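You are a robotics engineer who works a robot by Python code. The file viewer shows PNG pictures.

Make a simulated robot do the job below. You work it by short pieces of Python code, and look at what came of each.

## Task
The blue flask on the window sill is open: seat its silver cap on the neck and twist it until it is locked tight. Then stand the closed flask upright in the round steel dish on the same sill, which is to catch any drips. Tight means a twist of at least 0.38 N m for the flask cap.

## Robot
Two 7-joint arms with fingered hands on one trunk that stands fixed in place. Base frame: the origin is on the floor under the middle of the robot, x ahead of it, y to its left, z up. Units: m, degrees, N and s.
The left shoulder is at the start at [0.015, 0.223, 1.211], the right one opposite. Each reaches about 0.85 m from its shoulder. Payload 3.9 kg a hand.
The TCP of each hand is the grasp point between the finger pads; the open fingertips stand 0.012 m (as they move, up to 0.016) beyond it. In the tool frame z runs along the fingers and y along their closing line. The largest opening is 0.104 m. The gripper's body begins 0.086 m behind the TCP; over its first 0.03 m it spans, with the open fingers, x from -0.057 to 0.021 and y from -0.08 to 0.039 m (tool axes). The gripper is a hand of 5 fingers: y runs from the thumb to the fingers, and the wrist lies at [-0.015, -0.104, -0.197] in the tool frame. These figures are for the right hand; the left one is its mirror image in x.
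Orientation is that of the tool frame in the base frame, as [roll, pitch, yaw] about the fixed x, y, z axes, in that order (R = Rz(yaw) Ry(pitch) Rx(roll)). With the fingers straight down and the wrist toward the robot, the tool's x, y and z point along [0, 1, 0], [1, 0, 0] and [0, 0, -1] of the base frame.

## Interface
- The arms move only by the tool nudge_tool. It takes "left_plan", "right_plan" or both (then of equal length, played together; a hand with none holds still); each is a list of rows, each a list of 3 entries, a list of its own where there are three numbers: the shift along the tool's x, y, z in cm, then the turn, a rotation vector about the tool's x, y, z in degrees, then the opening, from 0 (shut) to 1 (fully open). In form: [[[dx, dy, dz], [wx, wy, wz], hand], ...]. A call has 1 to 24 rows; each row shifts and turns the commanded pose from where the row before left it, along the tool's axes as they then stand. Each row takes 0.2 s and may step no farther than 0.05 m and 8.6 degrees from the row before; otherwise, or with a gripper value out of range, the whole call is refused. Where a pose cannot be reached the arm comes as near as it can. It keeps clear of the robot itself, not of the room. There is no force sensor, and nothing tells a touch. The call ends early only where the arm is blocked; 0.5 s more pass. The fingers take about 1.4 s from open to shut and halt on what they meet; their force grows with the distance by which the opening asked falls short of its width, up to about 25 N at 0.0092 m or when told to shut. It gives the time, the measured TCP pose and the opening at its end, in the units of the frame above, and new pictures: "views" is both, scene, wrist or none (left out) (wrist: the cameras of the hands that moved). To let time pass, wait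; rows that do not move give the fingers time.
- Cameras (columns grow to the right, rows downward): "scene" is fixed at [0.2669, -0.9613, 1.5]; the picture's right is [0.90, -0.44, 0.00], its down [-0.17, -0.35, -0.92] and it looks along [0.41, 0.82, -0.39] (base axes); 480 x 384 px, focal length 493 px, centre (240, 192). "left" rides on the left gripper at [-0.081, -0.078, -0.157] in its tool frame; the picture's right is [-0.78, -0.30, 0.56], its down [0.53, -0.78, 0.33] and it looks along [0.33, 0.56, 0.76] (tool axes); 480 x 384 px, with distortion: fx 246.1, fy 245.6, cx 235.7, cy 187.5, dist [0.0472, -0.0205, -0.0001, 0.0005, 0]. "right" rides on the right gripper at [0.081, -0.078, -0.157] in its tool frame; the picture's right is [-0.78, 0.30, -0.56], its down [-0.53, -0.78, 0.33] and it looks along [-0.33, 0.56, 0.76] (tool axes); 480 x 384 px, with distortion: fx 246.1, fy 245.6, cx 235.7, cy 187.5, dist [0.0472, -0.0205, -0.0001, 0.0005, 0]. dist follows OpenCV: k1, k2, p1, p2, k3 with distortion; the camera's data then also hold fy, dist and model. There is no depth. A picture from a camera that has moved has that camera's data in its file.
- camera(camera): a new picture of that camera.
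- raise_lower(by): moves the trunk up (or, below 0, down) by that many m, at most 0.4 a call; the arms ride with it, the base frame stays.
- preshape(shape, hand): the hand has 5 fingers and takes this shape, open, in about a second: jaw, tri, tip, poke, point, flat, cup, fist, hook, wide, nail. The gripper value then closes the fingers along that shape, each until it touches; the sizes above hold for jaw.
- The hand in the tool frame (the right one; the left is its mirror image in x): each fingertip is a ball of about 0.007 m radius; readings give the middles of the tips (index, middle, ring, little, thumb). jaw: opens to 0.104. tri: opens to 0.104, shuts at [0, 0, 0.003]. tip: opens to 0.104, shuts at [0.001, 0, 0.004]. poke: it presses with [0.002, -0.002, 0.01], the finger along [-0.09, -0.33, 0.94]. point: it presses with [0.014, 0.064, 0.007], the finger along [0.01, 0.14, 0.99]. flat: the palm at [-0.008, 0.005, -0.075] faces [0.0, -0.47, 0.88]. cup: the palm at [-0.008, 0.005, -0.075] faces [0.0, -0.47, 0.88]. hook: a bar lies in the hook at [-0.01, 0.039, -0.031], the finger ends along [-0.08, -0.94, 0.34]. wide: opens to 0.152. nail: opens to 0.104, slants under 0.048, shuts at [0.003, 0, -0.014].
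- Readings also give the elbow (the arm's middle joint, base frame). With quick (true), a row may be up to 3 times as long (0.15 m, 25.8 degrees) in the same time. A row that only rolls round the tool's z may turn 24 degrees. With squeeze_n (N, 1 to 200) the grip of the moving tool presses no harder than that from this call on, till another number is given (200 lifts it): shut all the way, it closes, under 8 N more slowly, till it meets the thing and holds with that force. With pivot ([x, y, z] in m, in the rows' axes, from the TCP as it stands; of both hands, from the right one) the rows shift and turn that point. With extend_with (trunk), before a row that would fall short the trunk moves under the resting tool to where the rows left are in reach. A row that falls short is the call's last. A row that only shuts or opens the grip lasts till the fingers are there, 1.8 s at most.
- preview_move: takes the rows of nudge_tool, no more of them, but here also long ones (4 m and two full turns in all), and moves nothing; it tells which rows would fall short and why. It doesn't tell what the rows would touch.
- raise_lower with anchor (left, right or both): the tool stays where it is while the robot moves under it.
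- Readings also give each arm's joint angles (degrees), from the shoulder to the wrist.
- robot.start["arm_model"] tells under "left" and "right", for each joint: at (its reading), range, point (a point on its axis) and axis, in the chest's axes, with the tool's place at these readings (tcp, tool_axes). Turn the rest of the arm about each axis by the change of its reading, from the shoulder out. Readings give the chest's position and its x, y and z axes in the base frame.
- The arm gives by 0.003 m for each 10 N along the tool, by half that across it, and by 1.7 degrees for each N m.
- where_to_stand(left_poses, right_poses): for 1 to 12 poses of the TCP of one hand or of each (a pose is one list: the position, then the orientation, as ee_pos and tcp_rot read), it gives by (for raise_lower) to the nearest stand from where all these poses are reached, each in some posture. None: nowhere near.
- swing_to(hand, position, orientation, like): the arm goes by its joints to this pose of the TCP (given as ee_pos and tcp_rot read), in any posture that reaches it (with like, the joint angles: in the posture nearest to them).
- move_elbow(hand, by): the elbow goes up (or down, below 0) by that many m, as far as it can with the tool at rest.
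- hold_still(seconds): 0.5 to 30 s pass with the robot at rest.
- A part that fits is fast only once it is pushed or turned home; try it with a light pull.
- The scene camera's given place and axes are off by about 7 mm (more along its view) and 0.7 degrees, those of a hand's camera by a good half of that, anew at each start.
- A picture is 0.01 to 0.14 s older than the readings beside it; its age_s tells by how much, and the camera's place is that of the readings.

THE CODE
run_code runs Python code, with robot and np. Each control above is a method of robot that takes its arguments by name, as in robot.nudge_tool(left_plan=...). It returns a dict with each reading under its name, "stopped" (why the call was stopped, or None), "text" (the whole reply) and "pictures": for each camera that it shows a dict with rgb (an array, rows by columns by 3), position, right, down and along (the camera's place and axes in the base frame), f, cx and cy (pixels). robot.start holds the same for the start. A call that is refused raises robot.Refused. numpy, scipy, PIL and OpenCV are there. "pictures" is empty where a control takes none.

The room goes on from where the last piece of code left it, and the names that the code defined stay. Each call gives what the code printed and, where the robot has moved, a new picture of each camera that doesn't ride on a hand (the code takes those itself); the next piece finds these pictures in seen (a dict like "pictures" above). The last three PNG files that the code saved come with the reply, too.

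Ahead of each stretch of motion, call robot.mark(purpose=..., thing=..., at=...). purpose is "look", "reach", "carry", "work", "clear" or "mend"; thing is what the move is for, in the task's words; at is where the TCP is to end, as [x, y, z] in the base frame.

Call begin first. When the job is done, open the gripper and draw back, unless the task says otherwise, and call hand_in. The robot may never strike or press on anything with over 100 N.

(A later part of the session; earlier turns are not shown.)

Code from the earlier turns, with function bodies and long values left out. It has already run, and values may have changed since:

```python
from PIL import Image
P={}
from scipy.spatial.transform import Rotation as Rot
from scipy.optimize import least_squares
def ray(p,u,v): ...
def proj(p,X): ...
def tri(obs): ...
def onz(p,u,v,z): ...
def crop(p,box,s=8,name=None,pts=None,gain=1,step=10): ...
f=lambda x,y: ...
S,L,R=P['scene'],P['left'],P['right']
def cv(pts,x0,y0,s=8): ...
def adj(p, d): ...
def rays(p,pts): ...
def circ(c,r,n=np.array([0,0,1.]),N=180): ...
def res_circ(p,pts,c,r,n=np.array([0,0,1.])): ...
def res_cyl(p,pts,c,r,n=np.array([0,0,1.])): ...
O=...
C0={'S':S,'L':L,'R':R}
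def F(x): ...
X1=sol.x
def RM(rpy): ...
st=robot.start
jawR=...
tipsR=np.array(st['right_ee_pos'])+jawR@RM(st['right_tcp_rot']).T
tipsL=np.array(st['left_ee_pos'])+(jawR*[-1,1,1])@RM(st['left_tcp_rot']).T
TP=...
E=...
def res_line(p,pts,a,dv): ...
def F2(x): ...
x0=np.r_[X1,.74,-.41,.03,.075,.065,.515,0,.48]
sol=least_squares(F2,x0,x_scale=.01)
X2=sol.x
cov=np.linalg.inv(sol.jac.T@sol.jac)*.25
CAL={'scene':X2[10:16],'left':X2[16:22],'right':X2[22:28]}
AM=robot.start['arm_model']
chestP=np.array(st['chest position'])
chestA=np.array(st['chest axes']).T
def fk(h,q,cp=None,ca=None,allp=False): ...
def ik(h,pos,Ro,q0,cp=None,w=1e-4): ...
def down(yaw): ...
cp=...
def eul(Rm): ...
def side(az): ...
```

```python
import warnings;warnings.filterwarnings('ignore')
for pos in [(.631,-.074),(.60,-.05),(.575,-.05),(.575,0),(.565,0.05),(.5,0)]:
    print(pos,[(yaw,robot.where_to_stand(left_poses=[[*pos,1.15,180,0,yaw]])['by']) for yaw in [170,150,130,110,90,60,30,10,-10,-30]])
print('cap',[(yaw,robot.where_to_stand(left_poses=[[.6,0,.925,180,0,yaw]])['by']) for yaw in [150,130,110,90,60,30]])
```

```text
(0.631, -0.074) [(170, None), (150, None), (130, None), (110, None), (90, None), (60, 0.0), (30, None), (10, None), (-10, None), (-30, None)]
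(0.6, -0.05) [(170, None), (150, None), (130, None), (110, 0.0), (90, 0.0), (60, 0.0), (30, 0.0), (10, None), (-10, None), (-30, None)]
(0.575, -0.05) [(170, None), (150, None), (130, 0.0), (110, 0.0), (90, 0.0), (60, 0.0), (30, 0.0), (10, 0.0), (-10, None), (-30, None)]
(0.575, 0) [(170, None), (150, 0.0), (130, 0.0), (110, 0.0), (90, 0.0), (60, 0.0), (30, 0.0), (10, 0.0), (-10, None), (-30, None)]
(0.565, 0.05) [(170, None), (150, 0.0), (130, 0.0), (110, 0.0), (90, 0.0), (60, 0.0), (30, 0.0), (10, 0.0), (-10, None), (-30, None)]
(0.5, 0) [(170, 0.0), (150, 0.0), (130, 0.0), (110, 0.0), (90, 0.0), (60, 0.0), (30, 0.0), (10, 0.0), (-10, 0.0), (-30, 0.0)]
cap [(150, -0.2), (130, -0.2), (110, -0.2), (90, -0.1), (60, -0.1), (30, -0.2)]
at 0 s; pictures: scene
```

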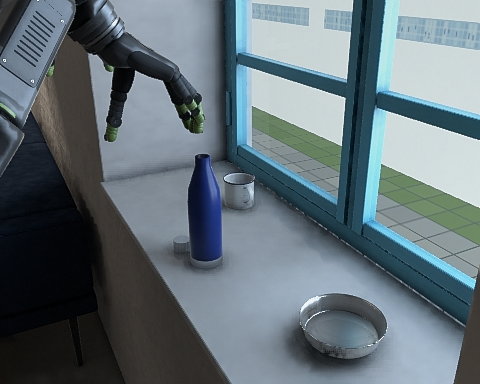

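```python
def tiltside(az,dip=0):
    # side grasp, fingers dipping by 'dip' about the closing line
    return side(az)@Rot.from_rotvec([0,-np.radians(dip),0]).as_matrix()
print(tiltside(40,20))
for nm,pos in [('pick',(.631,-.074)),('hold',(.572,.01)),('dish',(.742,-.42))]:
  for z in [1.02,1.06]:
    for dip in [0,15]:
        print(nm,z,dip,[(az,robot.where_to_stand(right_poses=[[*pos,z,*eul(tiltside(az,dip))]])['by']) for az in [-10,5,20,35,50,65,80]])
for yaws in [(150,10),(140,20),(130,30),(120,40)]:
    print(yaws,robot.where_to_stand(left_poses=[[.6,0,.925,180,0,90]]+[[.572,.01,1.15,180,0,y] for y in yaws])['by'])
```

```text
[[ 0.262   0.6428  0.7198]
 [ 0.2198 -0.766   0.604 ]
 [ 0.9397  0.     -0.342 ]]
pick 1.02 0 [(-10, -0.1), (5, -0.1), (20, -0.1), (35, 0.0), (50, 0.0), (65, 0.0), (80, -0.1)]
pick 1.02 15 [(-10, -0.1), (5, 0.0), (20, 0.0), (35, 0.0), (50, 0.0), (65, 0.0), (80, 0.0)]
pick 1.06 0 [(-10, -0.1), (5, 0.0), (20, 0.0), (35, 0.0), (50, 0.0), (65, 0.0), (80, 0.0)]
pick 1.06 15 [(-10, -0.1), (5, 0.0), (20, 0.0), (35, 0.0), (50, 0.0), (65, 0.0), (80, 0.0)]
hold 1.02 0 [(-10, 0.0), (5, -0.1), (20, 0.0), (35, -0.1), (50, -0.1), (65, 0.0), (80, 0.0)]
hold 1.02 15 [(-10, 0.0), (5, 0.0), (20, 0.0), (35, 0.0), (50, 0.0), (65, 0.0), (80, 0.0)]
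hold 1.06 0 [(-10, 0.0), (5, 0.0), (20, 0.0), (35, -0.1), (50, 0.0), (65, 0.0), (80, 0.0)]
hold 1.06 15 [(-10, -0.2), (5, 0.0), (20, 0.0), (35, 0.0), (50, 0.0), (65, 0.0), (80, 0.0)]
dish 1.02 0 [(-10, -0.2), (5, -0.2), (20, -0.2), (35, -0.2), (50, -0.3), (65, -0.3), (80, None)]
dish 1.02 15 [(-10, -0.2), (5, -0.2), (20, -0.2), (35, -0.2), (50, -0.3), (65, -0.3), (80, None)]
dish 1.06 0 [(-10, -0.2), (5, -0.2), (20, -0.2), (35, -0.2), (50, -0.3), (65, -0.3), (80, None)]
dish 1.06 15 [(-10, -0.2), (5, -0.2), (20, -0.2), (35, -0.2), (50, -0.2), (65, -0.3), (80, None)]
(150, 10) 0.0
(140, 20) 0.0
(130, 30) 0.0
(120, 40) 0.0
at 0 s; pictures: scene
```

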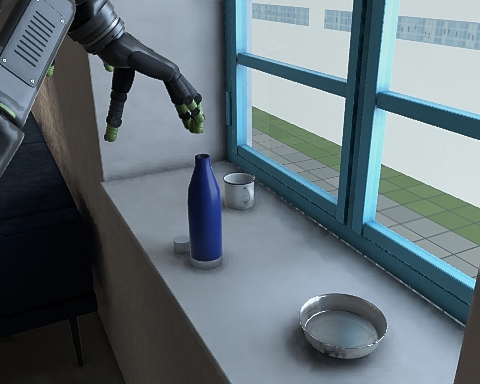

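```python
from scipy.spatial.transform import Slerp
CMD={h:(np.array(st[h+'_ee_pos'],float),RM(st[h+'_tcp_rot'])) for h in ['left','right']}
def torows(start,poses):
    p,Rm=start;rows=[]
    for q,Rq,g in poses:
        q=np.array(q,float)
        rows.append([[float(v) for v in Rm.T@(q-p)*100],[float(v) for v in Rot.from_matrix(Rm.T@Rq).as_rotvec(degrees=True)],float(g)])
        p,Rm=q,Rq
    return rows
def prev(h,poses,start=None):
    r=robot.preview_move(**{h+'_plan':torows(start or CMD[h],poses)});return r['text']
print(prev('left',[([.6,0,1.0],down(95),1),([.6,0,.925],down(95),1)]))
print(prev('left',[([.572,.01,1.17],down(150),1)]+[([.572,.01,1.15],down(y),1) for y in range(150,-11,-20)]))
for az in [35,55]:
  for dip in [0,15]:
    Rg=tiltside(az,dip)
    print(az,dip,prev('right',[(np.array([.631,-.074,1.05])-.1*Rg[:,2],Rg,1),([.631,-.074,1.05],Rg,1),([.572,.01,1.05],Rg,1),([.742,-.42,1.12],tiltside(15,dip),1),([.742,-.42,1.05],tiltside(15,dip),1)]))
```

```text
every row is in reach
left fingertips at the last pose, as now bent (base frame): [[0.656, 0.001, 0.923], [0.656, 0.018, 0.922], [0.655, 0.035, 0.926], [0.651, 0.049, 0.945], [0.539, -0.004, 0.924]]
every row is in reach
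left fingertips at the last pose, as now bent (base frame): [[0.554, -0.044, 1.148], [0.571, -0.048, 1.147], [0.587, -0.052, 1.151], [0.603, -0.052, 1.17], [0.58, 0.07, 1.149]]
35 0 right hand would fall short: row 1, 2, 3, 4, 5 (row 1: joint 5 at its end (1 is at the shoulder); short by 0.098 m and 33.0 degrees; another posture of the arm reaches the last pose; with extend_with the robot looks for a place from which the rows are in reach)
right fingertips at the last pose, as now bent (base frame): [[0.758, -0.474, 1.06], [0.76, -0.475, 1.043], [0.756, -0.476, 1.026], [0.737, -0.479, 1.011], [0.727, -0.362, 1.053]]
35 15 right hand would fall short: row 1, 2, 3, 4, 5 (row 1: joint 5 at its end (1 is at the shoulder); short by 0.056 m and 17.0 degrees; another posture of the arm reaches the last pose; with extend_with the robot looks for a place from which the rows are in reach)
right fingertips at the last pose, as now bent (base frame): [[0.76, -0.474, 1.059], [0.757, -0.476, 1.042], [0.749, -0.478, 1.027], [0.727, -0.482, 1.017], [0.727, -0.362, 1.053]]
55 0 right hand would fall short: row 3, 4 (row 3: the arm would meet the robot's body; short by 0.054 m and 0.0 degrees; another posture of the arm reaches the last pose; with extend_with the robot looks for a place from which the rows are in reach)
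right fingertips at the last pose, as now bent (base frame): [[0.758, -0.474, 1.06], [0.76, -0.475, 1.043], [0.756, -0.476, 1.026], [0.737, -0.479, 1.011], [0.727, -0.362, 1.053]]
55 15 right hand would fall short: row 2, 3, 4, 5 (row 2: the arm would meet the robot's body; short by 0.025 m and 0.0 degrees; another posture of the arm reaches the last pose; with extend_with the robot looks for a place from which the rows are in reach)
right fingertips at the last pose, as now bent (base frame): [[0.76, -0.474, 1.059], [0.757, -0.476, 1.042], [0.749, -0.478, 1.027], [0.727, -0.482, 1.017], [0.727, -0.362, 1.053]]
at 0 s; pictures: scene
```

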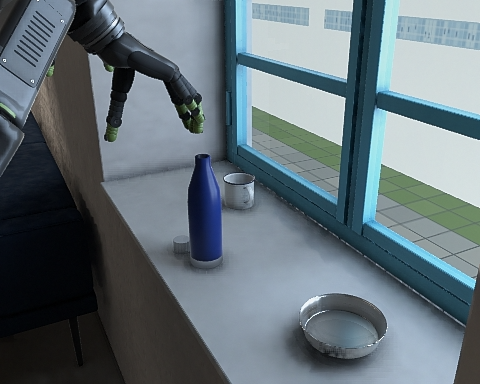

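```python
def ik_el(h,pos,Ro,q0,elz=None,cp=None,ely=None):
    rg=np.array(AM[h]['range']);lo=rg[:,0]+1;hi=rg[:,1]-1
    q0=np.clip(q0,lo+.01,hi-.01)
    def r(q):
        p,Rq,pts=fk(h,q,cp,allp=True)
        return np.r_[(p-pos)*10,Rot.from_matrix(Rq@Ro.T).as_rotvec(),.3*(pts[3][2]-elz)]
    s=least_squares(r,q0,bounds=(lo,hi),max_nfev=100)
    return s.x,np.linalg.norm(s.fun[:6])
for az,dip in [(20,0),(35,0),(50,0),(35,15)]:
  Rg=tiltside(az,dip)
  for nm,pos,Rr in [('pre',np.array([.631,-.074,1.05])-.1*Rg[:,2],Rg),('pick',np.array([.631,-.074,1.05]),Rg),('hold',np.array([.572,.0,1.05]),Rg)]:
    for elz in [1.0,1.1]:
      for q0 in [[40,40,-40,90,0,-40,-120],[40,40,-40,90,0,40,0]]:
        q,e=ik_el('right',pos,Rr,np.array(q0,float),elz)
        p,_,pts=fk('right',q,allp=True)
        print(az,dip,nm,np.round(q),round(e,3),pts[3],pts[5])
```

```text
20 0 pre [  67.   31.  -97.  114.  -25. -104. -171.] 0.003 [ 0.2812 -0.3735  1.089 ] [ 0.316  -0.0774  1.0346]
20 0 pre [ 45.  29. -71. 114. 140.  92.  -9.] 0.0 [ 0.2247 -0.3643  1.    ] [ 0.3159 -0.0775  1.0351]
20 0 pre [  70.   30. -100.  114.  -23. -105. -169.] 0.0 [ 0.2868 -0.372   1.1   ] [ 0.3159 -0.0775  1.035 ]
20 0 pre [  70.   30. -100.  114.  157.  105.   11.] 0.0 [ 0.2868 -0.372   1.1   ] [ 0.3159 -0.0775  1.0351]
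20 0 pick [  68.   21.  -92.   92.  -22.  -90. -171.] 0.003 [ 0.3041 -0.322   1.0884] [ 0.4099 -0.0432  1.0344]
20 0 pick [ 48.  17. -64.  92. 141.  79.  -9.] 0.0 [ 0.2553 -0.3015  1.    ] [ 0.4099 -0.0433  1.0351]
20 0 pick [  71.   21.  -95.   92.  -20.  -91. -169.] 0.0 [ 0.3089 -0.3215  1.1   ] [ 0.4099 -0.0433  1.035 ]
20 0 pick [ 71.  21. -95.  92. 160.  91.  11.] 0.0 [ 0.3089 -0.3215  1.1   ] [ 0.4099 -0.0433  1.0351]
20 0 hold [  69.   11.  -97.   95.  -20. -104. -171.] 0.003 [ 0.3171 -0.2657  1.0875] [0.3509 0.0308 1.0346]
20 0 hold [ 50.   9. -74.  95. 139.  93.  -9.] 0.0 [ 0.2653 -0.2578  1.    ] [0.3509 0.0307 1.0351]
20 0 hold [  72.   10. -100.   95.  -17. -105. -169.] 0.0 [ 0.3222 -0.2639  1.1   ] [0.3509 0.0307 1.035 ]
20 0 hold [  72.   10. -100.   95.  163.  105.   11.] 0.0 [ 0.3222 -0.2639  1.1   ] [0.3509 0.0307 1.0351]
35 0 pre [  61.   45.  -90.  117.  -31.  -76. -171.] 0.004 [ 0.2299 -0.4405  1.0888] [ 0.3276 -0.1589  1.0343]
35 0 pre [ 36.  39. -59. 117. 145.  65. -10.] 0.0 [ 0.1753 -0.4185  1.    ] [ 0.3276 -0.1589  1.0351]
35 0 pre [  65.   45.  -94.  117.  -29.  -78. -169.] 0.0 [ 0.236  -0.4404  1.1   ] [ 0.3276 -0.1589  1.035 ]
35 0 pre [ 65.  45. -94. 117. 151.  78.  11.] 0.0 [ 0.236  -0.4404  1.1   ] [ 0.3276 -0.1589  1.0351]
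35 0 pick [  66.   30.  -88.   97.  -26.  -70. -171.] 0.003 [ 0.281  -0.3711  1.0857] [ 0.4095 -0.1015  1.0343]
35 0 pick [ 45.  25. -60.  97. 145.  60. -10.] 0.0 [ 0.2353 -0.347   1.    ] [ 0.4095 -0.1016  1.0351]
35 0 pick [  69.   30.  -93.   97.  -25.  -72. -168.] 0.0 [ 0.2873 -0.3711  1.1   ] [ 0.4095 -0.1015  1.035 ]
35 0 pick [ 69.  30. -93.  97. 155.  72.  12.] 0.0 [ 0.2873 -0.3711  1.1   ] [ 0.4095 -0.1015  1.0351]
35 0 hold [  69.   21.  -96.  102.  -24.  -87. -171.] 0.003 [ 0.3043 -0.322   1.0889] [ 0.3505 -0.0275  1.0344]
35 0 hold [ 48.  19. -72. 103. 143.  76.  -9.] 0.0 [ 0.2517 -0.3119  1.    ] [ 0.3505 -0.0276  1.0351]
35 0 hold [  71.   21.  -99.  103.  -23.  -88. -169.] 0.0 [ 0.3092 -0.3206  1.1   ] [ 0.3505 -0.0275  1.035 ]
35 0 hold [ 71.  21. -99. 103. 157.  88.  11.] 0.0 [ 0.3092 -0.3206  1.1   ] [ 0.3505 -0.0275  1.0351]
50 0 pre [  50.   53.  -72.  112.  -35.  -44. -171.] 0.004 [ 0.179  -0.4742  1.0752] [ 0.36   -0.2346  1.0342]
50 0 pre [ 28.  44. -43. 112. 154.  35. -16.] 0.0 [ 0.1416 -0.4418  1.    ] [ 0.3599 -0.2346  1.0351]
50 0 pre [  58.   54.  -83.  112.  -35.  -47. -165.] 0.0 [ 0.1914 -0.4779  1.1   ] [ 0.3599 -0.2346  1.035 ]
50 0 pre [ 58.  54. -83. 112. 145.  47.  15.] 0.0 [ 0.1914 -0.4779  1.1   ] [ 0.3599 -0.2345  1.0351]
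50 0 pick [  61.   37.  -81.   97.  -31.  -46. -171.] 0.003 [ 0.2537 -0.4051  1.0757] [ 0.4242 -0.158   1.0342]
50 0 pick [ 42.  30. -54.  97. 152.  37. -15.] 0.0 [ 0.2165 -0.3758  1.    ] [ 0.4242 -0.158   1.0351]
50 0 pick [  67.   37.  -89.   97.  -31.  -49. -165.] 0.0 [ 0.2644 -0.4071  1.1   ] [ 0.4241 -0.1579  1.035 ]
50 0 pick [ 67.  37. -89.  97. 149.  49.  15.] 0.0 [ 0.2644 -0.4071  1.1   ] [ 0.4241 -0.1579  1.0351]
50 0 hold [  66.   30.  -92.  105.  -29.  -64. -171.] 0.004 [ 0.2807 -0.3706  1.0844] [ 0.3652 -0.084   1.0342]
50 0 hold [ 45.  27. -66. 105. 148.  54. -11.] 0.0 [ 0.2315 -0.3536  1.    ] [ 0.3652 -0.084   1.0351]
50 0 hold [  69.   30.  -96.  105.  -28.  -66. -168.] 0.0 [ 0.2881 -0.3697  1.1   ] [ 0.3651 -0.0839  1.035 ]
50 0 hold [ 69.  30. -96. 105. 152.  66.  12.] 0.0 [ 0.2881 -0.3697  1.1   ] [ 0.3651 -0.0839  1.0351]
35 15 pre [  94.   43. -113.  122.   -1.  -81. -171.] 0.008 [ 0.2684 -0.433   1.2139] [ 0.3324 -0.1552  1.111 ]
35 15 pre [ 26.  22. -31. 122. 163.  70. -57.] 0.012 [ 0.162  -0.3357  0.9388] [ 0.3321 -0.1532  1.1108]
35 15 pre [  94.   43. -114.  122.   -1.  -80. -171.] 0.004 [ 0.2686 -0.4327  1.2153] [ 0.3325 -0.1553  1.1116]
35 15 pre [ 31.  28. -39. 122. 163.  72. -47.] 0.024 [ 0.1762 -0.3673  0.9627] [ 0.3316 -0.1517  1.1084]
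35 15 pick [  89.   29. -110.  101.    0.  -73. -171.] 0.007 [ 0.3112 -0.3652  1.1918] [ 0.4116 -0.0999  1.0851]
35 15 pick [ 46.  23. -53. 101. 163.  67. -36.] 0.0 [ 0.2416 -0.3352  1.    ] [ 0.4118 -0.0999  1.0866]
35 15 pick [  89.   29. -110.  101.    1.  -73. -171.] 0.004 [ 0.3114 -0.3649  1.1934] [ 0.4117 -0.0999  1.0859]
35 15 pick [ 47.  24. -55. 101. 163.  67. -33.] 0.007 [ 0.2457 -0.3406  1.0075] [ 0.4115 -0.0991  1.0851]
35 15 hold [  87.   19. -108.  106.    2.  -89. -171.] 0.006 [ 0.3302 -0.3125  1.181 ] [ 0.3526 -0.0258  1.0855]
35 15 hold [ 48.  17. -64. 106. 158.  81. -31.] 0.0 [ 0.2559 -0.2997  1.    ] [ 0.3528 -0.0259  1.0866]
35 15 hold [  87.   19. -109.  106.    2.  -89. -171.] 0.003 [ 0.3304 -0.3124  1.1823] [ 0.3527 -0.0259  1.086 ]
35 15 hold [ 57.  20. -74. 106. 163.  85. -21.] 0.003 [ 0.28   -0.3162  1.0392] [ 0.3527 -0.0258  1.086 ]
at 0 s; pictures: none, as the robot has not moved
```

```python
from scipy.interpolate import CubicSpline
def cam(pics,name): 
    q=adj(pics[name],CAL[name]);return q
Sc,Lc,Rc=[adj(P[k],CAL[k]) for k in ['scene','left','right']]
print('right corner',onz(Rc,*f(756,813),.909),'window foot',onz(Rc,*f(400,185),.909),onz(Sc,*f(900,640),.909))
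CMD={'left':(np.array(st['left_ee_pos'],float),down(90)),'right':(np.array(st['right_ee_pos'],float),down(90))}
GR={'left':1.,'right':1.}
def path(h,wps,n,ease=True):
    """smooth path through waypoints (pos,R,grip), n rows"""
    p0,R0=CMD[h]
    Ps=np.array([p0]+[np.array(w[0],float) for w in wps]);Rs=[R0]+[w[1] for w in wps];G=[GR[h]]+[w[2] for w in wps]
    d=[max(np.linalg.norm(Ps[i+1]-Ps[i])/.05,np.degrees(Rot.from_matrix(Rs[i].T@Rs[i+1]).magnitude())/8.6,1e-3) for i in range(len(wps))]
    s=np.r_[0,np.cumsum(d)];s/=s[-1]
    t=np.arange(1,n+1)/n
    if ease: t=.45*t+.55*(t*t*(3-2*t))
    t=np.clip(t,0,1)
    cs=CubicSpline(s,Ps,bc_type='natural');sl=Slerp(s,Rot.from_matrix(np.array(Rs)))
    return [(cs(u),sl(u).as_matrix(),float(np.interp(u,s,G))) for u in t]
LAST={}
def report(r):
    LAST.update(r)
    print('stopped',r['stopped'],'clock',r.get('clock'))
    for h in ['left','right']:
        if h+'_ee_pos' not in r: continue
        p=np.array(r[h+'_ee_pos']);Rm=RM(r[h+'_tcp_rot'])
        print(h,p,r[h+'_tcp_rot'],'w',r[h+'_width'],'dpos mm',np.round((p-CMD[h][0])*1e3,1),'drot',np.round(Rot.from_matrix(Rm@CMD[h][1].T).as_rotvec(degrees=True),2),'q',r[h+'_joint angles'],'elbow',r[h+'_elbow'])
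    print('chest',r.get('chest position'),r.get('trunk travel left (down, up)'))
def go(left=None,right=None,check=True,**kw):
    a={}
    if left: a['left_plan']=torows(CMD['left'],left)
    if right: a['right_plan']=torows(CMD['right'],right)
    if check:
        t=robot.preview_move(**a)['text']
        if 'fall short' in t: print('NOT MOVED',t);return None
    r=robot.nudge_tool(**a,**kw)
    for h,pl in (('left',left),('right',right)):
        if pl: CMD[h]=(np.array(pl[-1][0],float),pl[-1][1]);GR[h]=pl[-1][2]
    report(r)
    if r['stopped']: print(r['text'])
    return r
Rcap=down(100);capxy=np.array([.600,-.0004])
pre=np.array([.597,.008,1.0])
robot.mark(purpose='reach',thing='silver cap',at=[.6,-.003,.927])
r=robot.preshape(shape='tri',hand='left');print(r['left_fingertips'])
pl=path('left',[([.545,.04,1.17],down(96),.85),(pre,Rcap,.7)],13)
r=go(left=pl,views='both')
print(r['left_fingertips'])
L1=r['pictures']['left'];r1=r
Image.fromarray(L1['rgb']).resize((1200,960),Image.BICUBIC).save('a.png')
```

```text
right corner [ 0.5229 -0.7792  0.909 ] window foot [ 0.9562 -0.1181  0.909 ] [ 0.9488 -0.2187  0.909 ]
[[-0.0078, 0.0573, 0.0033], [0.0091, 0.0587, 0.0042], [0.0248, -0.0072, -0.0501], [0.036, -0.0091, -0.0547], [-0.0002, -0.0595, 0.0013]]
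stopped None clock 4.7
left [0.5941 0.0091 1.0004] [179.9, -0.2, 100.0] w 0.0724 dpos mm [-2.9  1.1  0.4] drot [ 0.21 -0.06 -0.  ] q [95.1, 11.8, -98.8, 76.8, 58.8, -75.1, 81.6] elbow [0.3402, 0.2694, 1.2321]
right [ 0.4647 -0.296   1.2928] [-179.7, -0.2, 90.0] w 0.1034 dpos mm [-0.2 -0.2  0.2] drot [0.2 0.3 0. ] q [116.7, 55.5, -71.4, 96.2, -95.3, 100.0, -140.7] elbow [0.1924, -0.4828, 1.3085]
chest [-0.0229, -0.0019, 1.2137] [-0.325, 0.066]
[[-0.0078, 0.0443, 0.0035], [0.0088, 0.0443, 0.0042], [0.0245, -0.0067, -0.0551], [0.0365, -0.0073, -0.0619], [-0.0002, -0.0441, 0.0029]]
at 5 s; pictures: scene, a.png
```

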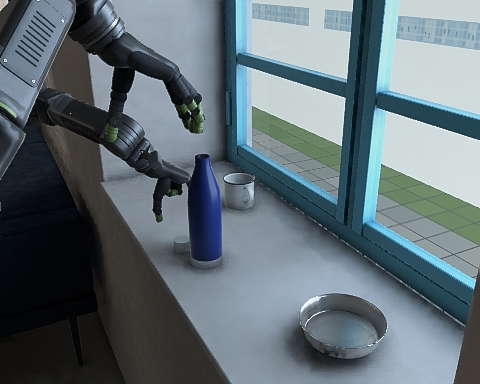

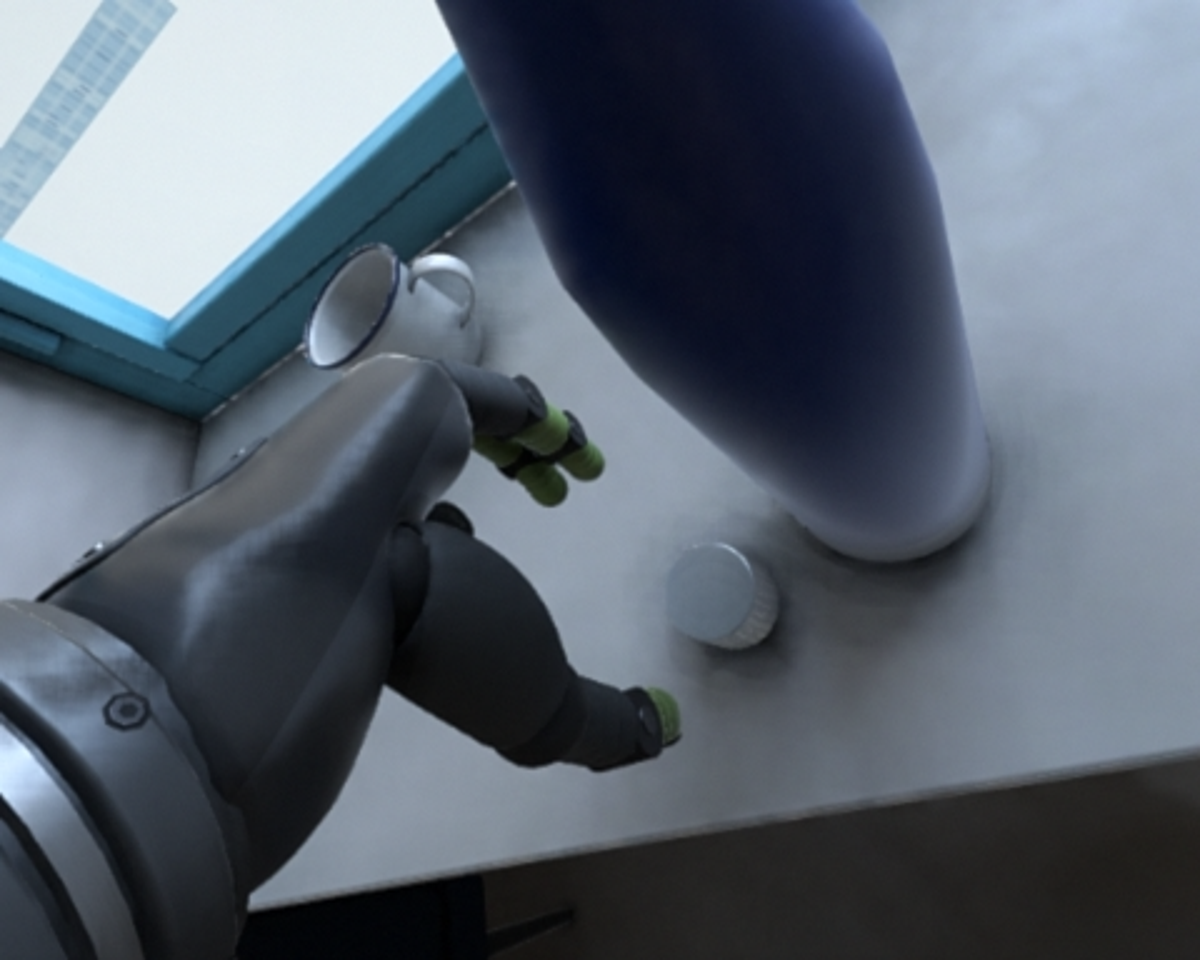

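```python
L1c=adj(L1,CAL['left'])
pts=np.vstack([proj(L1c,circ([.6001,-.0004,.9353],.0202,N=36)),proj(L1c,circ([.6001,-.0004,.9088],.0202,N=36)),proj(L1c,circ([.6308,-.0743,.9088],.035,N=48))])
crop(L1,(255,205,325,275),14,'a.png',pts=pts,gain=1.7)
crop(L1,(250,100,410,240),7,'b.png',pts=pts,gain=1.7)
S1=r1['pictures']['scene']
def pose(r,h): return np.array(r[h+'_ee_pos']),RM(r[h+'_tcp_rot'])
def tips(r,h):
    p,Rm=pose(r,h);return p+np.array(r[h+'_fingertips'])@Rm.T
crop(S1,(130,160,230,275),9,'c.png',pts=proj(Sc,tips(r1,'left')),gain=1.7)
```

```text
at 5 s; pictures: a.png, b.png, c.png
```

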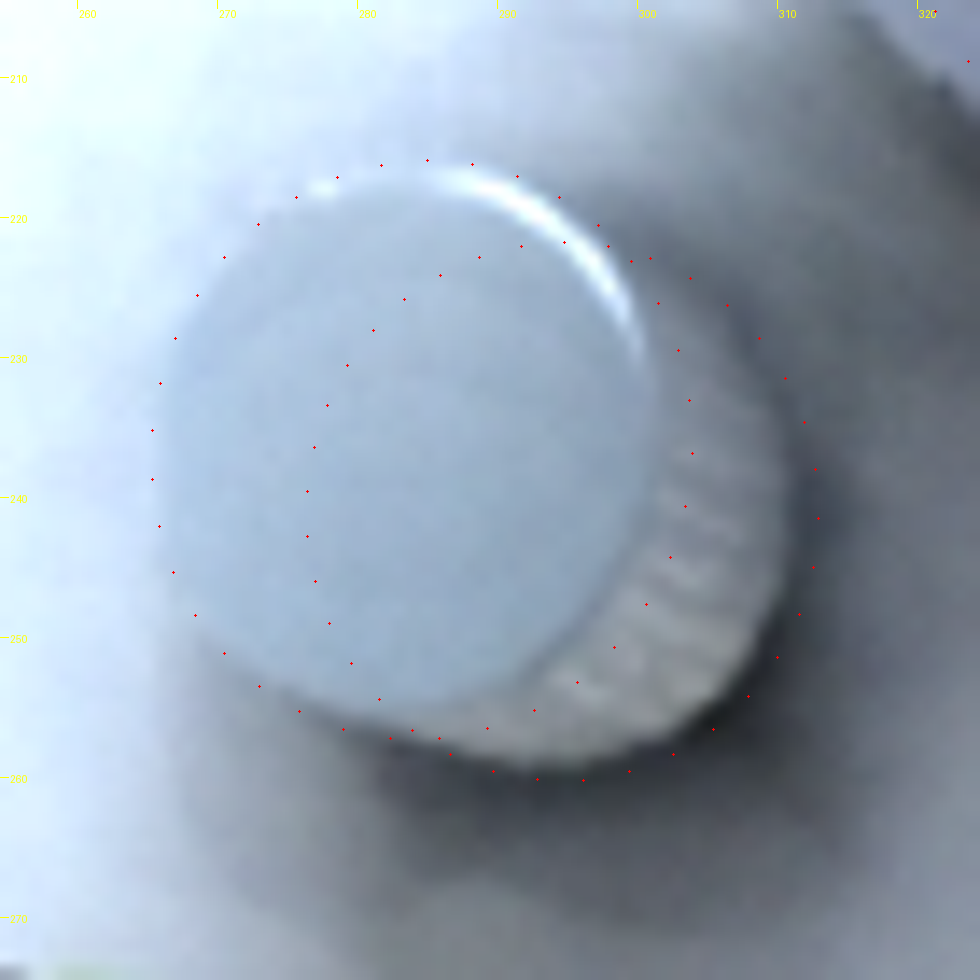

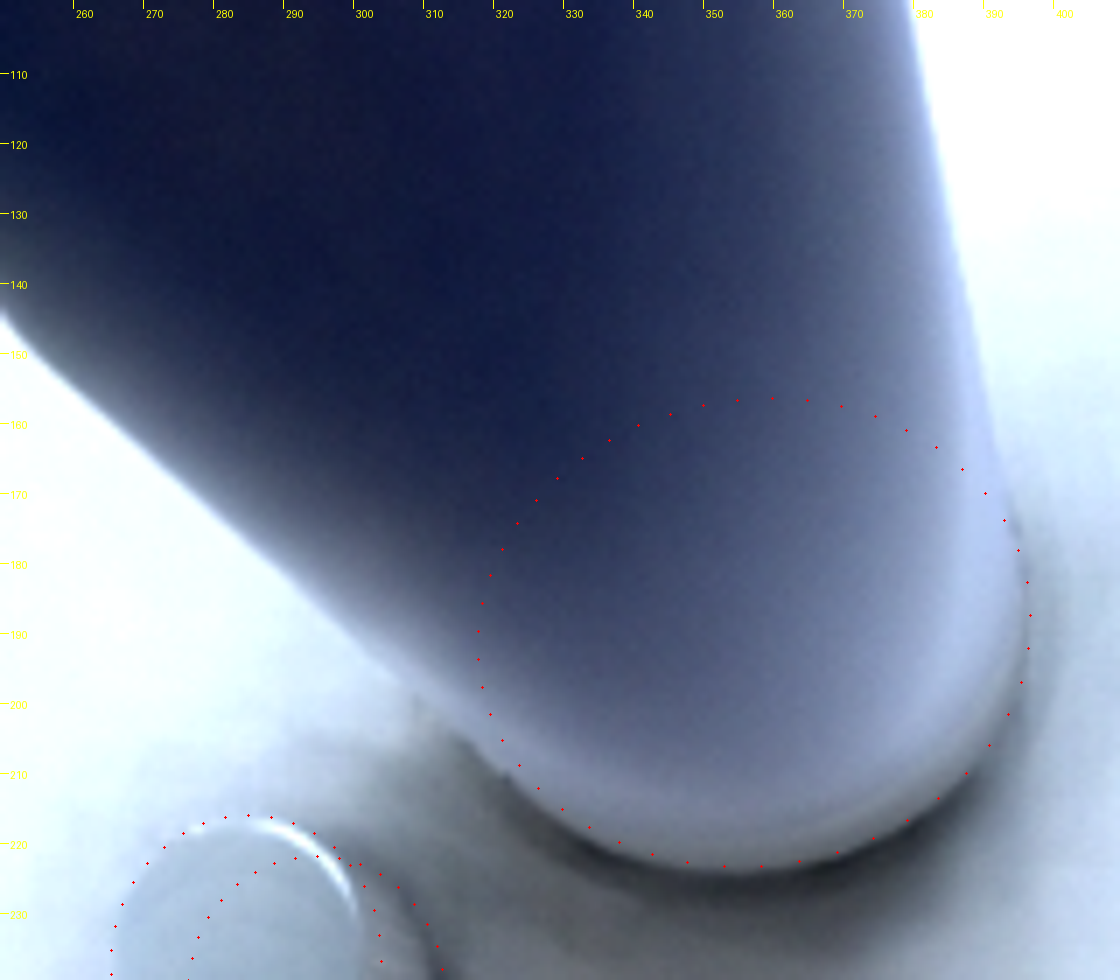

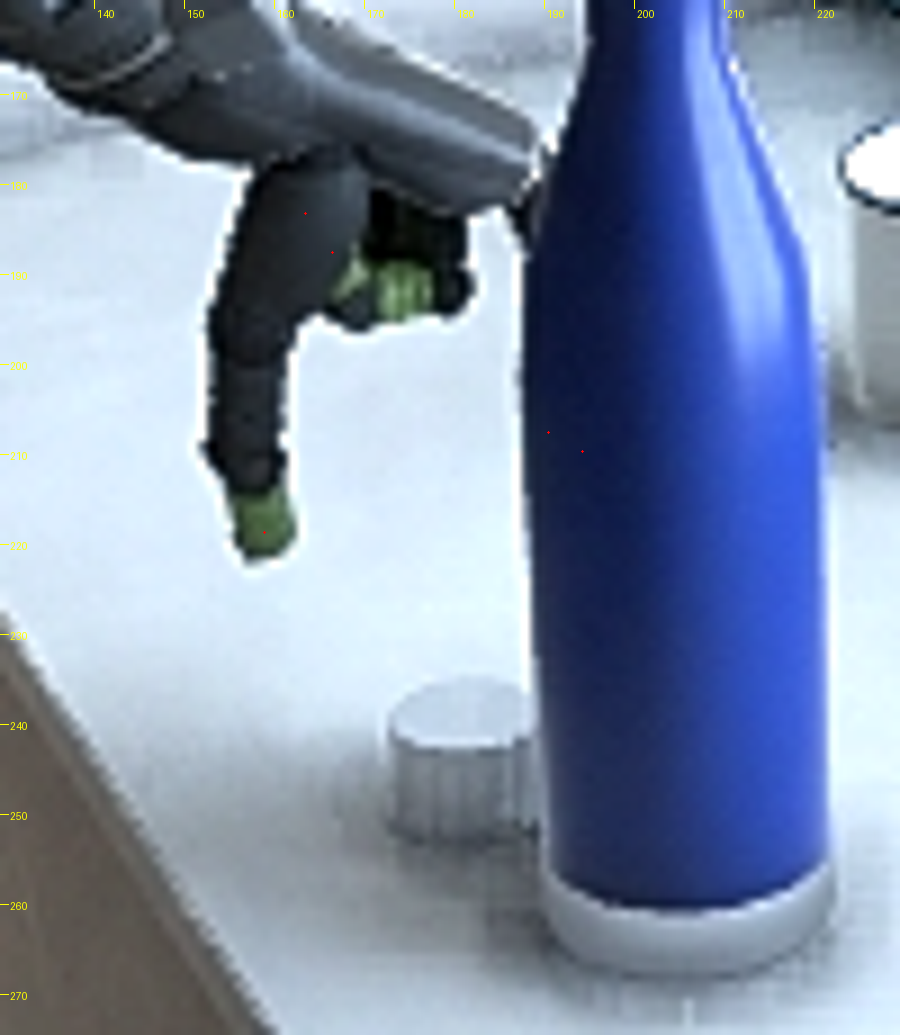

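```python
O1=dict(ct=cv([(325,187),(460,178),(540,212),(615,290),(655,420),(630,540),(530,668),(400,712),(200,630),(160,480),(180,335)],255,205,14),
 cb=cv([(790,490),(770,620),(690,720),(570,768),(480,755),(745,335)],255,205,14),
 bot=cv([(560,820),(650,860),(740,870),(850,850),(960,780),(1015,690)],250,100,7),
 body=cv([(60,378),(200,505),(350,635),(912,20),(945,220),(985,420)],250,100,7))
E1=[f(300,903),f(700,831),f(1190,753)]
th1=tips(r1,'left')[4]
def F3(x):
    fx,fy,zs,zm,rb,rn,cx,cy,hc,rc=x[:10]
    p=adj(L1,x[16:22]+np.r_[x[36:39],x[39:42]])
    out=[F2(x[:36]),res_circ(p,O1['ct'],[cx,cy,zs+hc],rc-.0007),res_circ(p,O1['cb'],[cx,cy,zs],rc),res_circ(p,O1['bot'],[fx,fy,zs+.001],rb-.0005),res_cyl(p,O1['body'],[fx,fy,zs],rb)]
    out.append(x[36:39]/.0004*.5);out.append(x[39:42]/.002*.5)
    out.append(.7*(proj(adj(S,x[10:16]),th1)[0]-cv([(265,530)],130,160,9)[0]))
    ex,ea=x[33:35];dv=np.array([ea,1,0.]);uv=proj(p,np.array([ex,0,zs])+np.outer(np.linspace(-.15,.3,131),dv))
    for q in E1:
        j=np.linalg.norm(uv[:-1]-q,axis=1).argmin();t=uv[j+1]-uv[j];t/=np.linalg.norm(t);w=q-uv[j]
        out.append([.4*(t[0]*w[1]-t[1]*w[0])])
    return np.concatenate(out)
sol=least_squares(F3,np.r_[X2,np.zeros(6)],x_scale=.01);X3=sol.x;print(X3[:10]);print(X3[10:28].reshape(3,6));print(X3[28:]);print(np.round(sol.fun[-40:],1))
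cov=np.linalg.inv(sol.jac.T@sol.jac)*.25;print(np.sqrt(np.diag(cov))[:10])
CAL={'scene':X3[10:16],'left':X3[16:22],'right':X3[22:28]}
```

```text
[ 0.6313 -0.0738  0.9071  1.1563  0.0358  0.0158  0.6014  0.0007  0.0268
  0.0199]
[[ 0.0058  0.0103 -0.004  -0.0071  0.0038  0.008 ]
 [-0.002  -0.0011 -0.0057 -0.0046  0.0029  0.0026]
 [ 0.0017  0.0046  0.0041  0.0016  0.0011  0.0061]]
[ 0.7433 -0.4203  0.0376  0.0756  0.0602  0.5211 -0.0014  0.5081  0.0002
 -0.0001 -0.0002  0.0012  0.0006 -0.0006]
[ 0.1 -0.1 -0.1 -0.1 -0.1 -0.5 -0.4 -0.3  0.7 -0.6 -0.4 -0.4 -0.1 -0.
  0.  -0.3  0.5  0.3  0.  -0.1  0.2  0.6  0.6 -0.2  0.1 -0.3 -0.  -0.5
 -0.5  0.2 -0.1 -0.2  0.3  0.2 -0.2 -0.1  0.1 -0.5 -0.   0.2]
[0.0008 0.0007 0.0015 0.001  0.0002 0.0002 0.0008 0.0009 0.0007 0.0002]
at 5 s; pictures: none, as the robot has not moved
```

```python
def sync(h,r=None,rot=False):
    r=r or LAST
    CMD[h]=(np.array(r[h+'_ee_pos'],float),RM(r[h+'_tcp_rot']) if rot else CMD[h][1])
sync('left')
g=np.array([.6007,.0003,.924])
robot.mark(purpose='reach',thing='silver cap',at=list(g))
pl=path('left',[(g+[-.001,.001,.03],Rcap,.6),(g,Rcap,.55)],6)
r=go(left=pl,views='both');r2=r
print(r['left_fingertips'])
L2=r['pictures']['left'];L2c=adj(L2,CAL['left'])
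pts=np.vstack([proj(L2c,circ([.6014,.0007,.9339],.0192,N=36)),proj(L2c,circ([.6014,.0007,.9071],.0199,N=36)),proj(L2c,tips(r,'left'))])
crop(L2,(190,170,310,290),8,'a.png',pts=pts,gain=1.7)
```

```text
stopped None clock 6.3
left [0.6021 0.0023 0.9243] [179.9, -0.2, 100.0] w 0.0578 dpos mm [1.4 2.  0.3] drot [ 0.21 -0.06 -0.  ] q [87.1, 8.7, -101.1, 70.9, 52.3, -69.7, 83.6] elbow [0.3422, 0.2524, 1.1865]
right [ 0.4647 -0.2959  1.2928] [-179.8, -0.2, 90.0] w 0.1034 dpos mm [-0.2 -0.1  0.2] drot [0.2 0.2 0. ] q [116.7, 55.4, -71.4, 96.3, -95.3, 100.0, -140.6] elbow [0.1924, -0.4828, 1.3085]
chest [-0.0229, -0.002, 1.2137] [-0.325, 0.066]
[[-0.0081, 0.036, 0.004], [0.009, 0.0368, 0.0042], [0.0245, -0.0067, -0.0551], [0.0365, -0.0073, -0.0619], [0.0005, -0.0349, 0.003]]
at 6 s; pictures: scene, a.png
```

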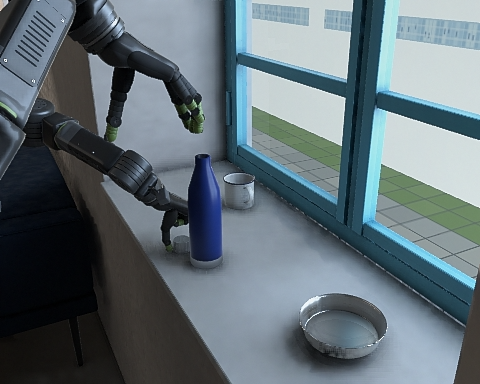

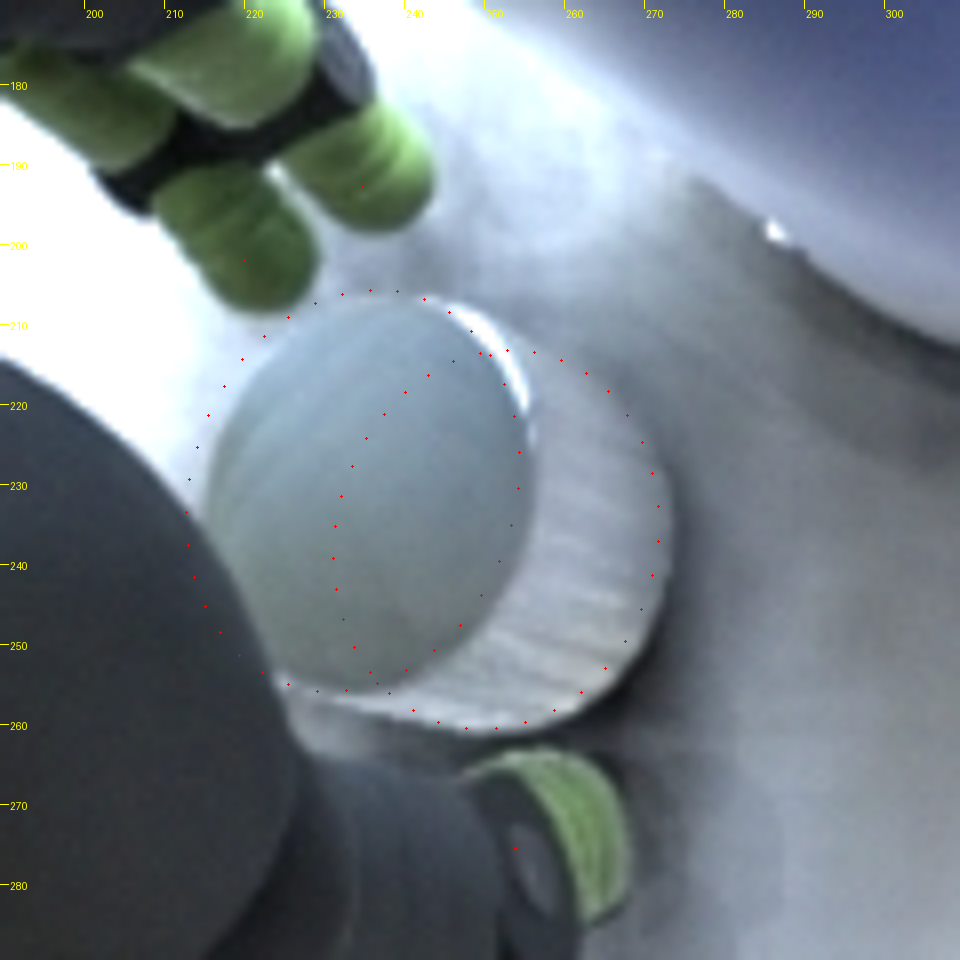

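```python
def toolcam(pic,r,h):
    """calibrated camera in the tool frame"""
    q=adj(pic,CAL[h]);p,Rm=pose(r,h);q=dict(q)
    q['position']=Rm.T@(q['position']-p)
    for k in ['right','down','along']: q[k]=Rm.T@q[k]
    return q
LT=toolcam(L2,r2,'left');print(LT['position'])
ct=cv([(207,510),(240,395),(300,318),(400,295),(470,315),(527,410),(536,490),(500,610),(430,675),(350,695)],190,170)
cb=cv([(640,425),(672,520),(650,640),(580,705),(490,733),(400,718)],190,170)
def Fc(x): return np.r_[res_circ(LT,ct,x[:3],.0190),res_circ(LT,cb,x[:3]+[0,0,.0268],.0199),(x[2]+.0096)/.002*.5]
s=least_squares(Fc,[0,0,-.01],x_scale=.01);print(s.x,np.round(s.fun,1))
off=Rcap@np.array([s.x[0]-.0003,s.x[1],0])
g2=CMD['left'][0]+off*.85
robot.mark(purpose='reach',thing='silver cap',at=list(g2))
r=go(left=[(g2,Rcap,.48),(g2,Rcap,0)],views='both');r3=r
print(r['left_fingertips'])
L3=r['pictures']['left']
crop(L3,(190,170,310,290),8,'a.png',pts=proj(LT,np.array(r['left_fingertips'])),gain=1.7)
```

```text
[-0.0833 -0.0801 -0.1631]
[-0.003  -0.0025 -0.0101] [-0.7 -0.4  0.8  0.2  0.8 -0.   0.2  0.7  0.3 -0.3 -0.7 -0.4  0.3 -0.7
 -0.5  1.9 -0.1]
stopped None clock 8.1
left [ 0.6003 -0.001   0.9259] [179.9, -0.2, 100.0] w 0.0305 dpos mm [1.2 1.8 1.9] drot [ 0.21 -0.06 -0.  ] q [87.1, 8.4, -101.0, 71.1, 52.2, -70.1, 83.9] elbow [0.3412, 0.2506, 1.1924]
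right [ 0.4647 -0.2959  1.2928] [-179.7, -0.2, 90.0] w 0.1034 dpos mm [-0.2 -0.1  0.2] drot [0.2 0.3 0. ] q [116.7, 55.4, -71.4, 96.3, -95.3, 100.0, -140.6] elbow [0.1924, -0.4828, 1.3085]
chest [-0.0229, -0.002, 1.2137] [-0.325, 0.066]
[[-0.0092, 0.0235, 0.004], [0.009, 0.0236, 0.0039], [0.0245, -0.0074, -0.0607], [0.036, -0.0077, -0.0656], [0.0008, -0.0233, 0.0031]]
at 8 s; pictures: scene, a.png
```

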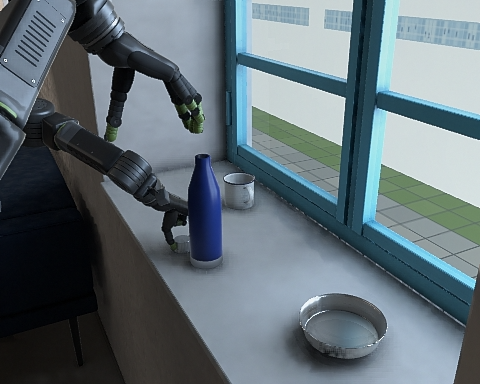

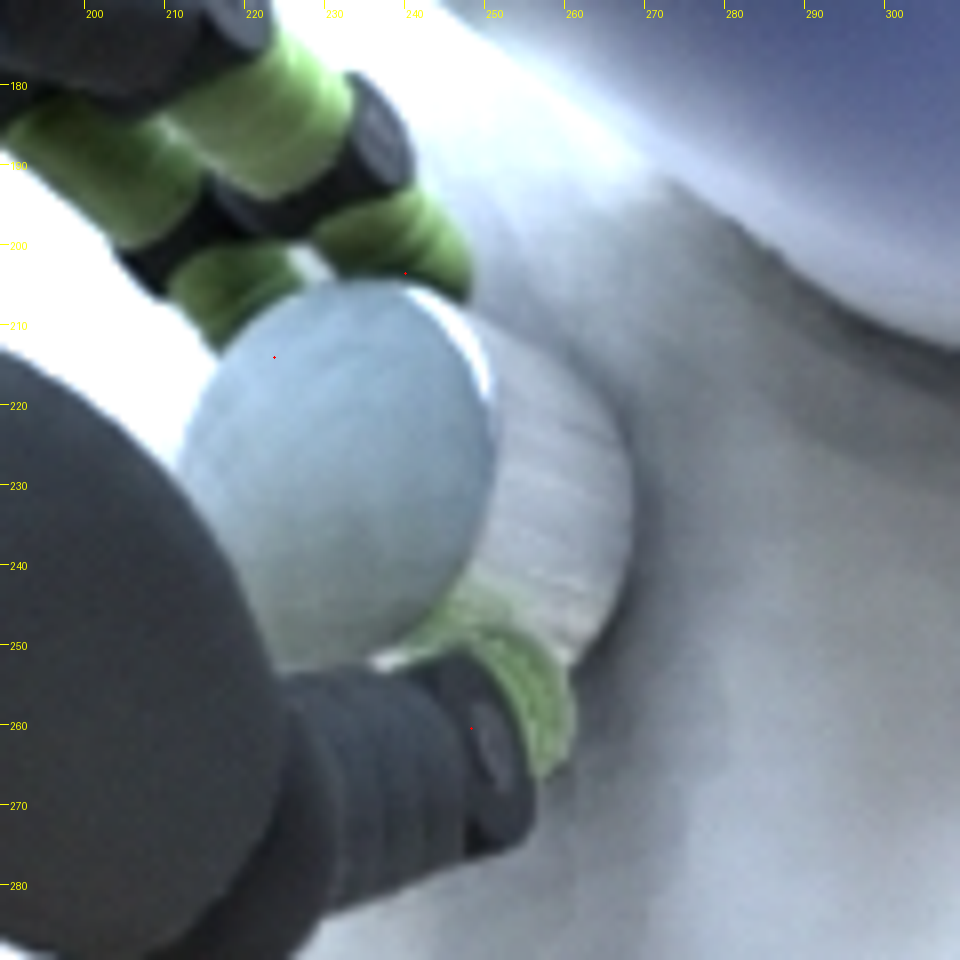

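```python
sync('left')
HOLD=np.array([.572,.02])
p0=CMD['left'][0]
base=[(p0+[0,.003,.05],Rcap,0),([.585,.015,1.12],down(110),0)]
for y0 in [150,160,170]:
    print(y0,prev('left',base+[([*HOLD,1.21],down(y0),0),([*HOLD,1.15],down(y0),0)]+[([*HOLD,1.15],down(y),0) for y in range(y0-10,-41,-10)])[:330])
q=np.array(LAST['left_joint angles'])
cp=np.array(LAST['chest position'])
for y in list(range(100,171,10))+list(range(160,-31,-15)):
    q,e=ik('left',np.array([*HOLD,1.15]),down(y),q,cp);print(y,np.round(q),round(e,3))
```

```text
150 left hand would fall short: row 22, 23 (row 22: the arm is stretched; short by 0.002 m and 9.0 degrees; no clear posture reaches the last pose from here; it does with the tool turned by [3.0, -30.0, 0.0] degrees about the base axes; with extend_with the robot looks for a place from which the rows are in reach)
left fingertips at
160 left hand would fall short: row 23, 24 (row 23: the arm is stretched; short by 0.001 m and 9.0 degrees; no clear posture reaches the last pose from here; it does with the tool turned by [3.0, -30.0, 0.0] degrees about the base axes; with extend_with the robot looks for a place from which the rows are in reach)
left fingertips at
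Traceback (most recent call last):
  File "code17", line 7, in <module>
    print(y0,prev('left',base+[([*HOLD,1.21],down(y0),0),([*HOLD,1.15],down(y0),0)]+[([*HOLD,1.15],down(y),0) for y in range(y0-10,-41,-10)])[:330])
             ~~~~^^^^^^^^^^^^^^^^^^^^^^^^^^^^^^^^^^^^^^^^^^^^^^^^^^^^^^^^^^^^^^^^^^^^^^^^^^^^^^^^^^^^^^^^^^^^^^^^^^^^^^^^^^^^^^^^^^^^^^^^^^^^
  File "code10", line 12, in prev
    r=robot.preview_move(**{h+'_plan':torows(start or CMD[h],poses)});return r['text']
Refused: the rows must be a list of 1 to 24 entries
at 8 s; pictures: scene
```

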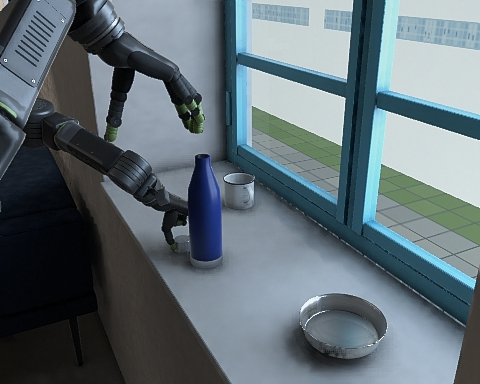

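```python
Y0=155
wait=np.array([*HOLD,1.205])
robot.mark(purpose='carry',thing='silver cap',at=list(wait))
pl=path('left',[(p0+[-.001,.003,.04],Rcap,0),([.588,.016,1.08],down(106),0),(wait,down(Y0),0)],15)
r=go(left=pl,views='both');r4=r
print(r['left_fingertips'])
L4=r['pictures']['left']
Image.fromarray(L4['rgb']).resize((1200,960),Image.BICUBIC).save('b.png')
crop(L4,(190,170,310,290),8,'a.png',pts=proj(LT,np.array(r['left_fingertips'])),gain=1.7)
```

```text
stopped None clock 11.7
left [0.5716 0.0197 1.2036] [-180.0, -0.1, 155.1] w 0.0306 dpos mm [-0.4 -0.3 -1.4] drot [0.04 0.09 0.1 ] q [113.0, -9.8, -91.7, 39.0, 71.0, -115.9, 102.7] elbow [0.3086, 0.1477, 1.3254]
right [ 0.4646 -0.2958  1.2928] [-179.8, -0.2, 90.0] w 0.1034 dpos mm [-0.3  0.   0.2] drot [0.2 0.2 0. ] q [117.7, 55.0, -71.7, 95.6, -95.0, 100.3, -140.8] elbow [0.1951, -0.4796, 1.3032]
chest [-0.0221, -0.0026, 1.2075] [-0.325, 0.066]
[[-0.0096, 0.0222, 0.004], [0.009, 0.0236, 0.0039], [0.0249, -0.0045, -0.066], [0.037, -0.0048, -0.071], [0.0008, -0.0233, 0.0031]]
at 12 s; pictures: scene, b.png, a.png
```

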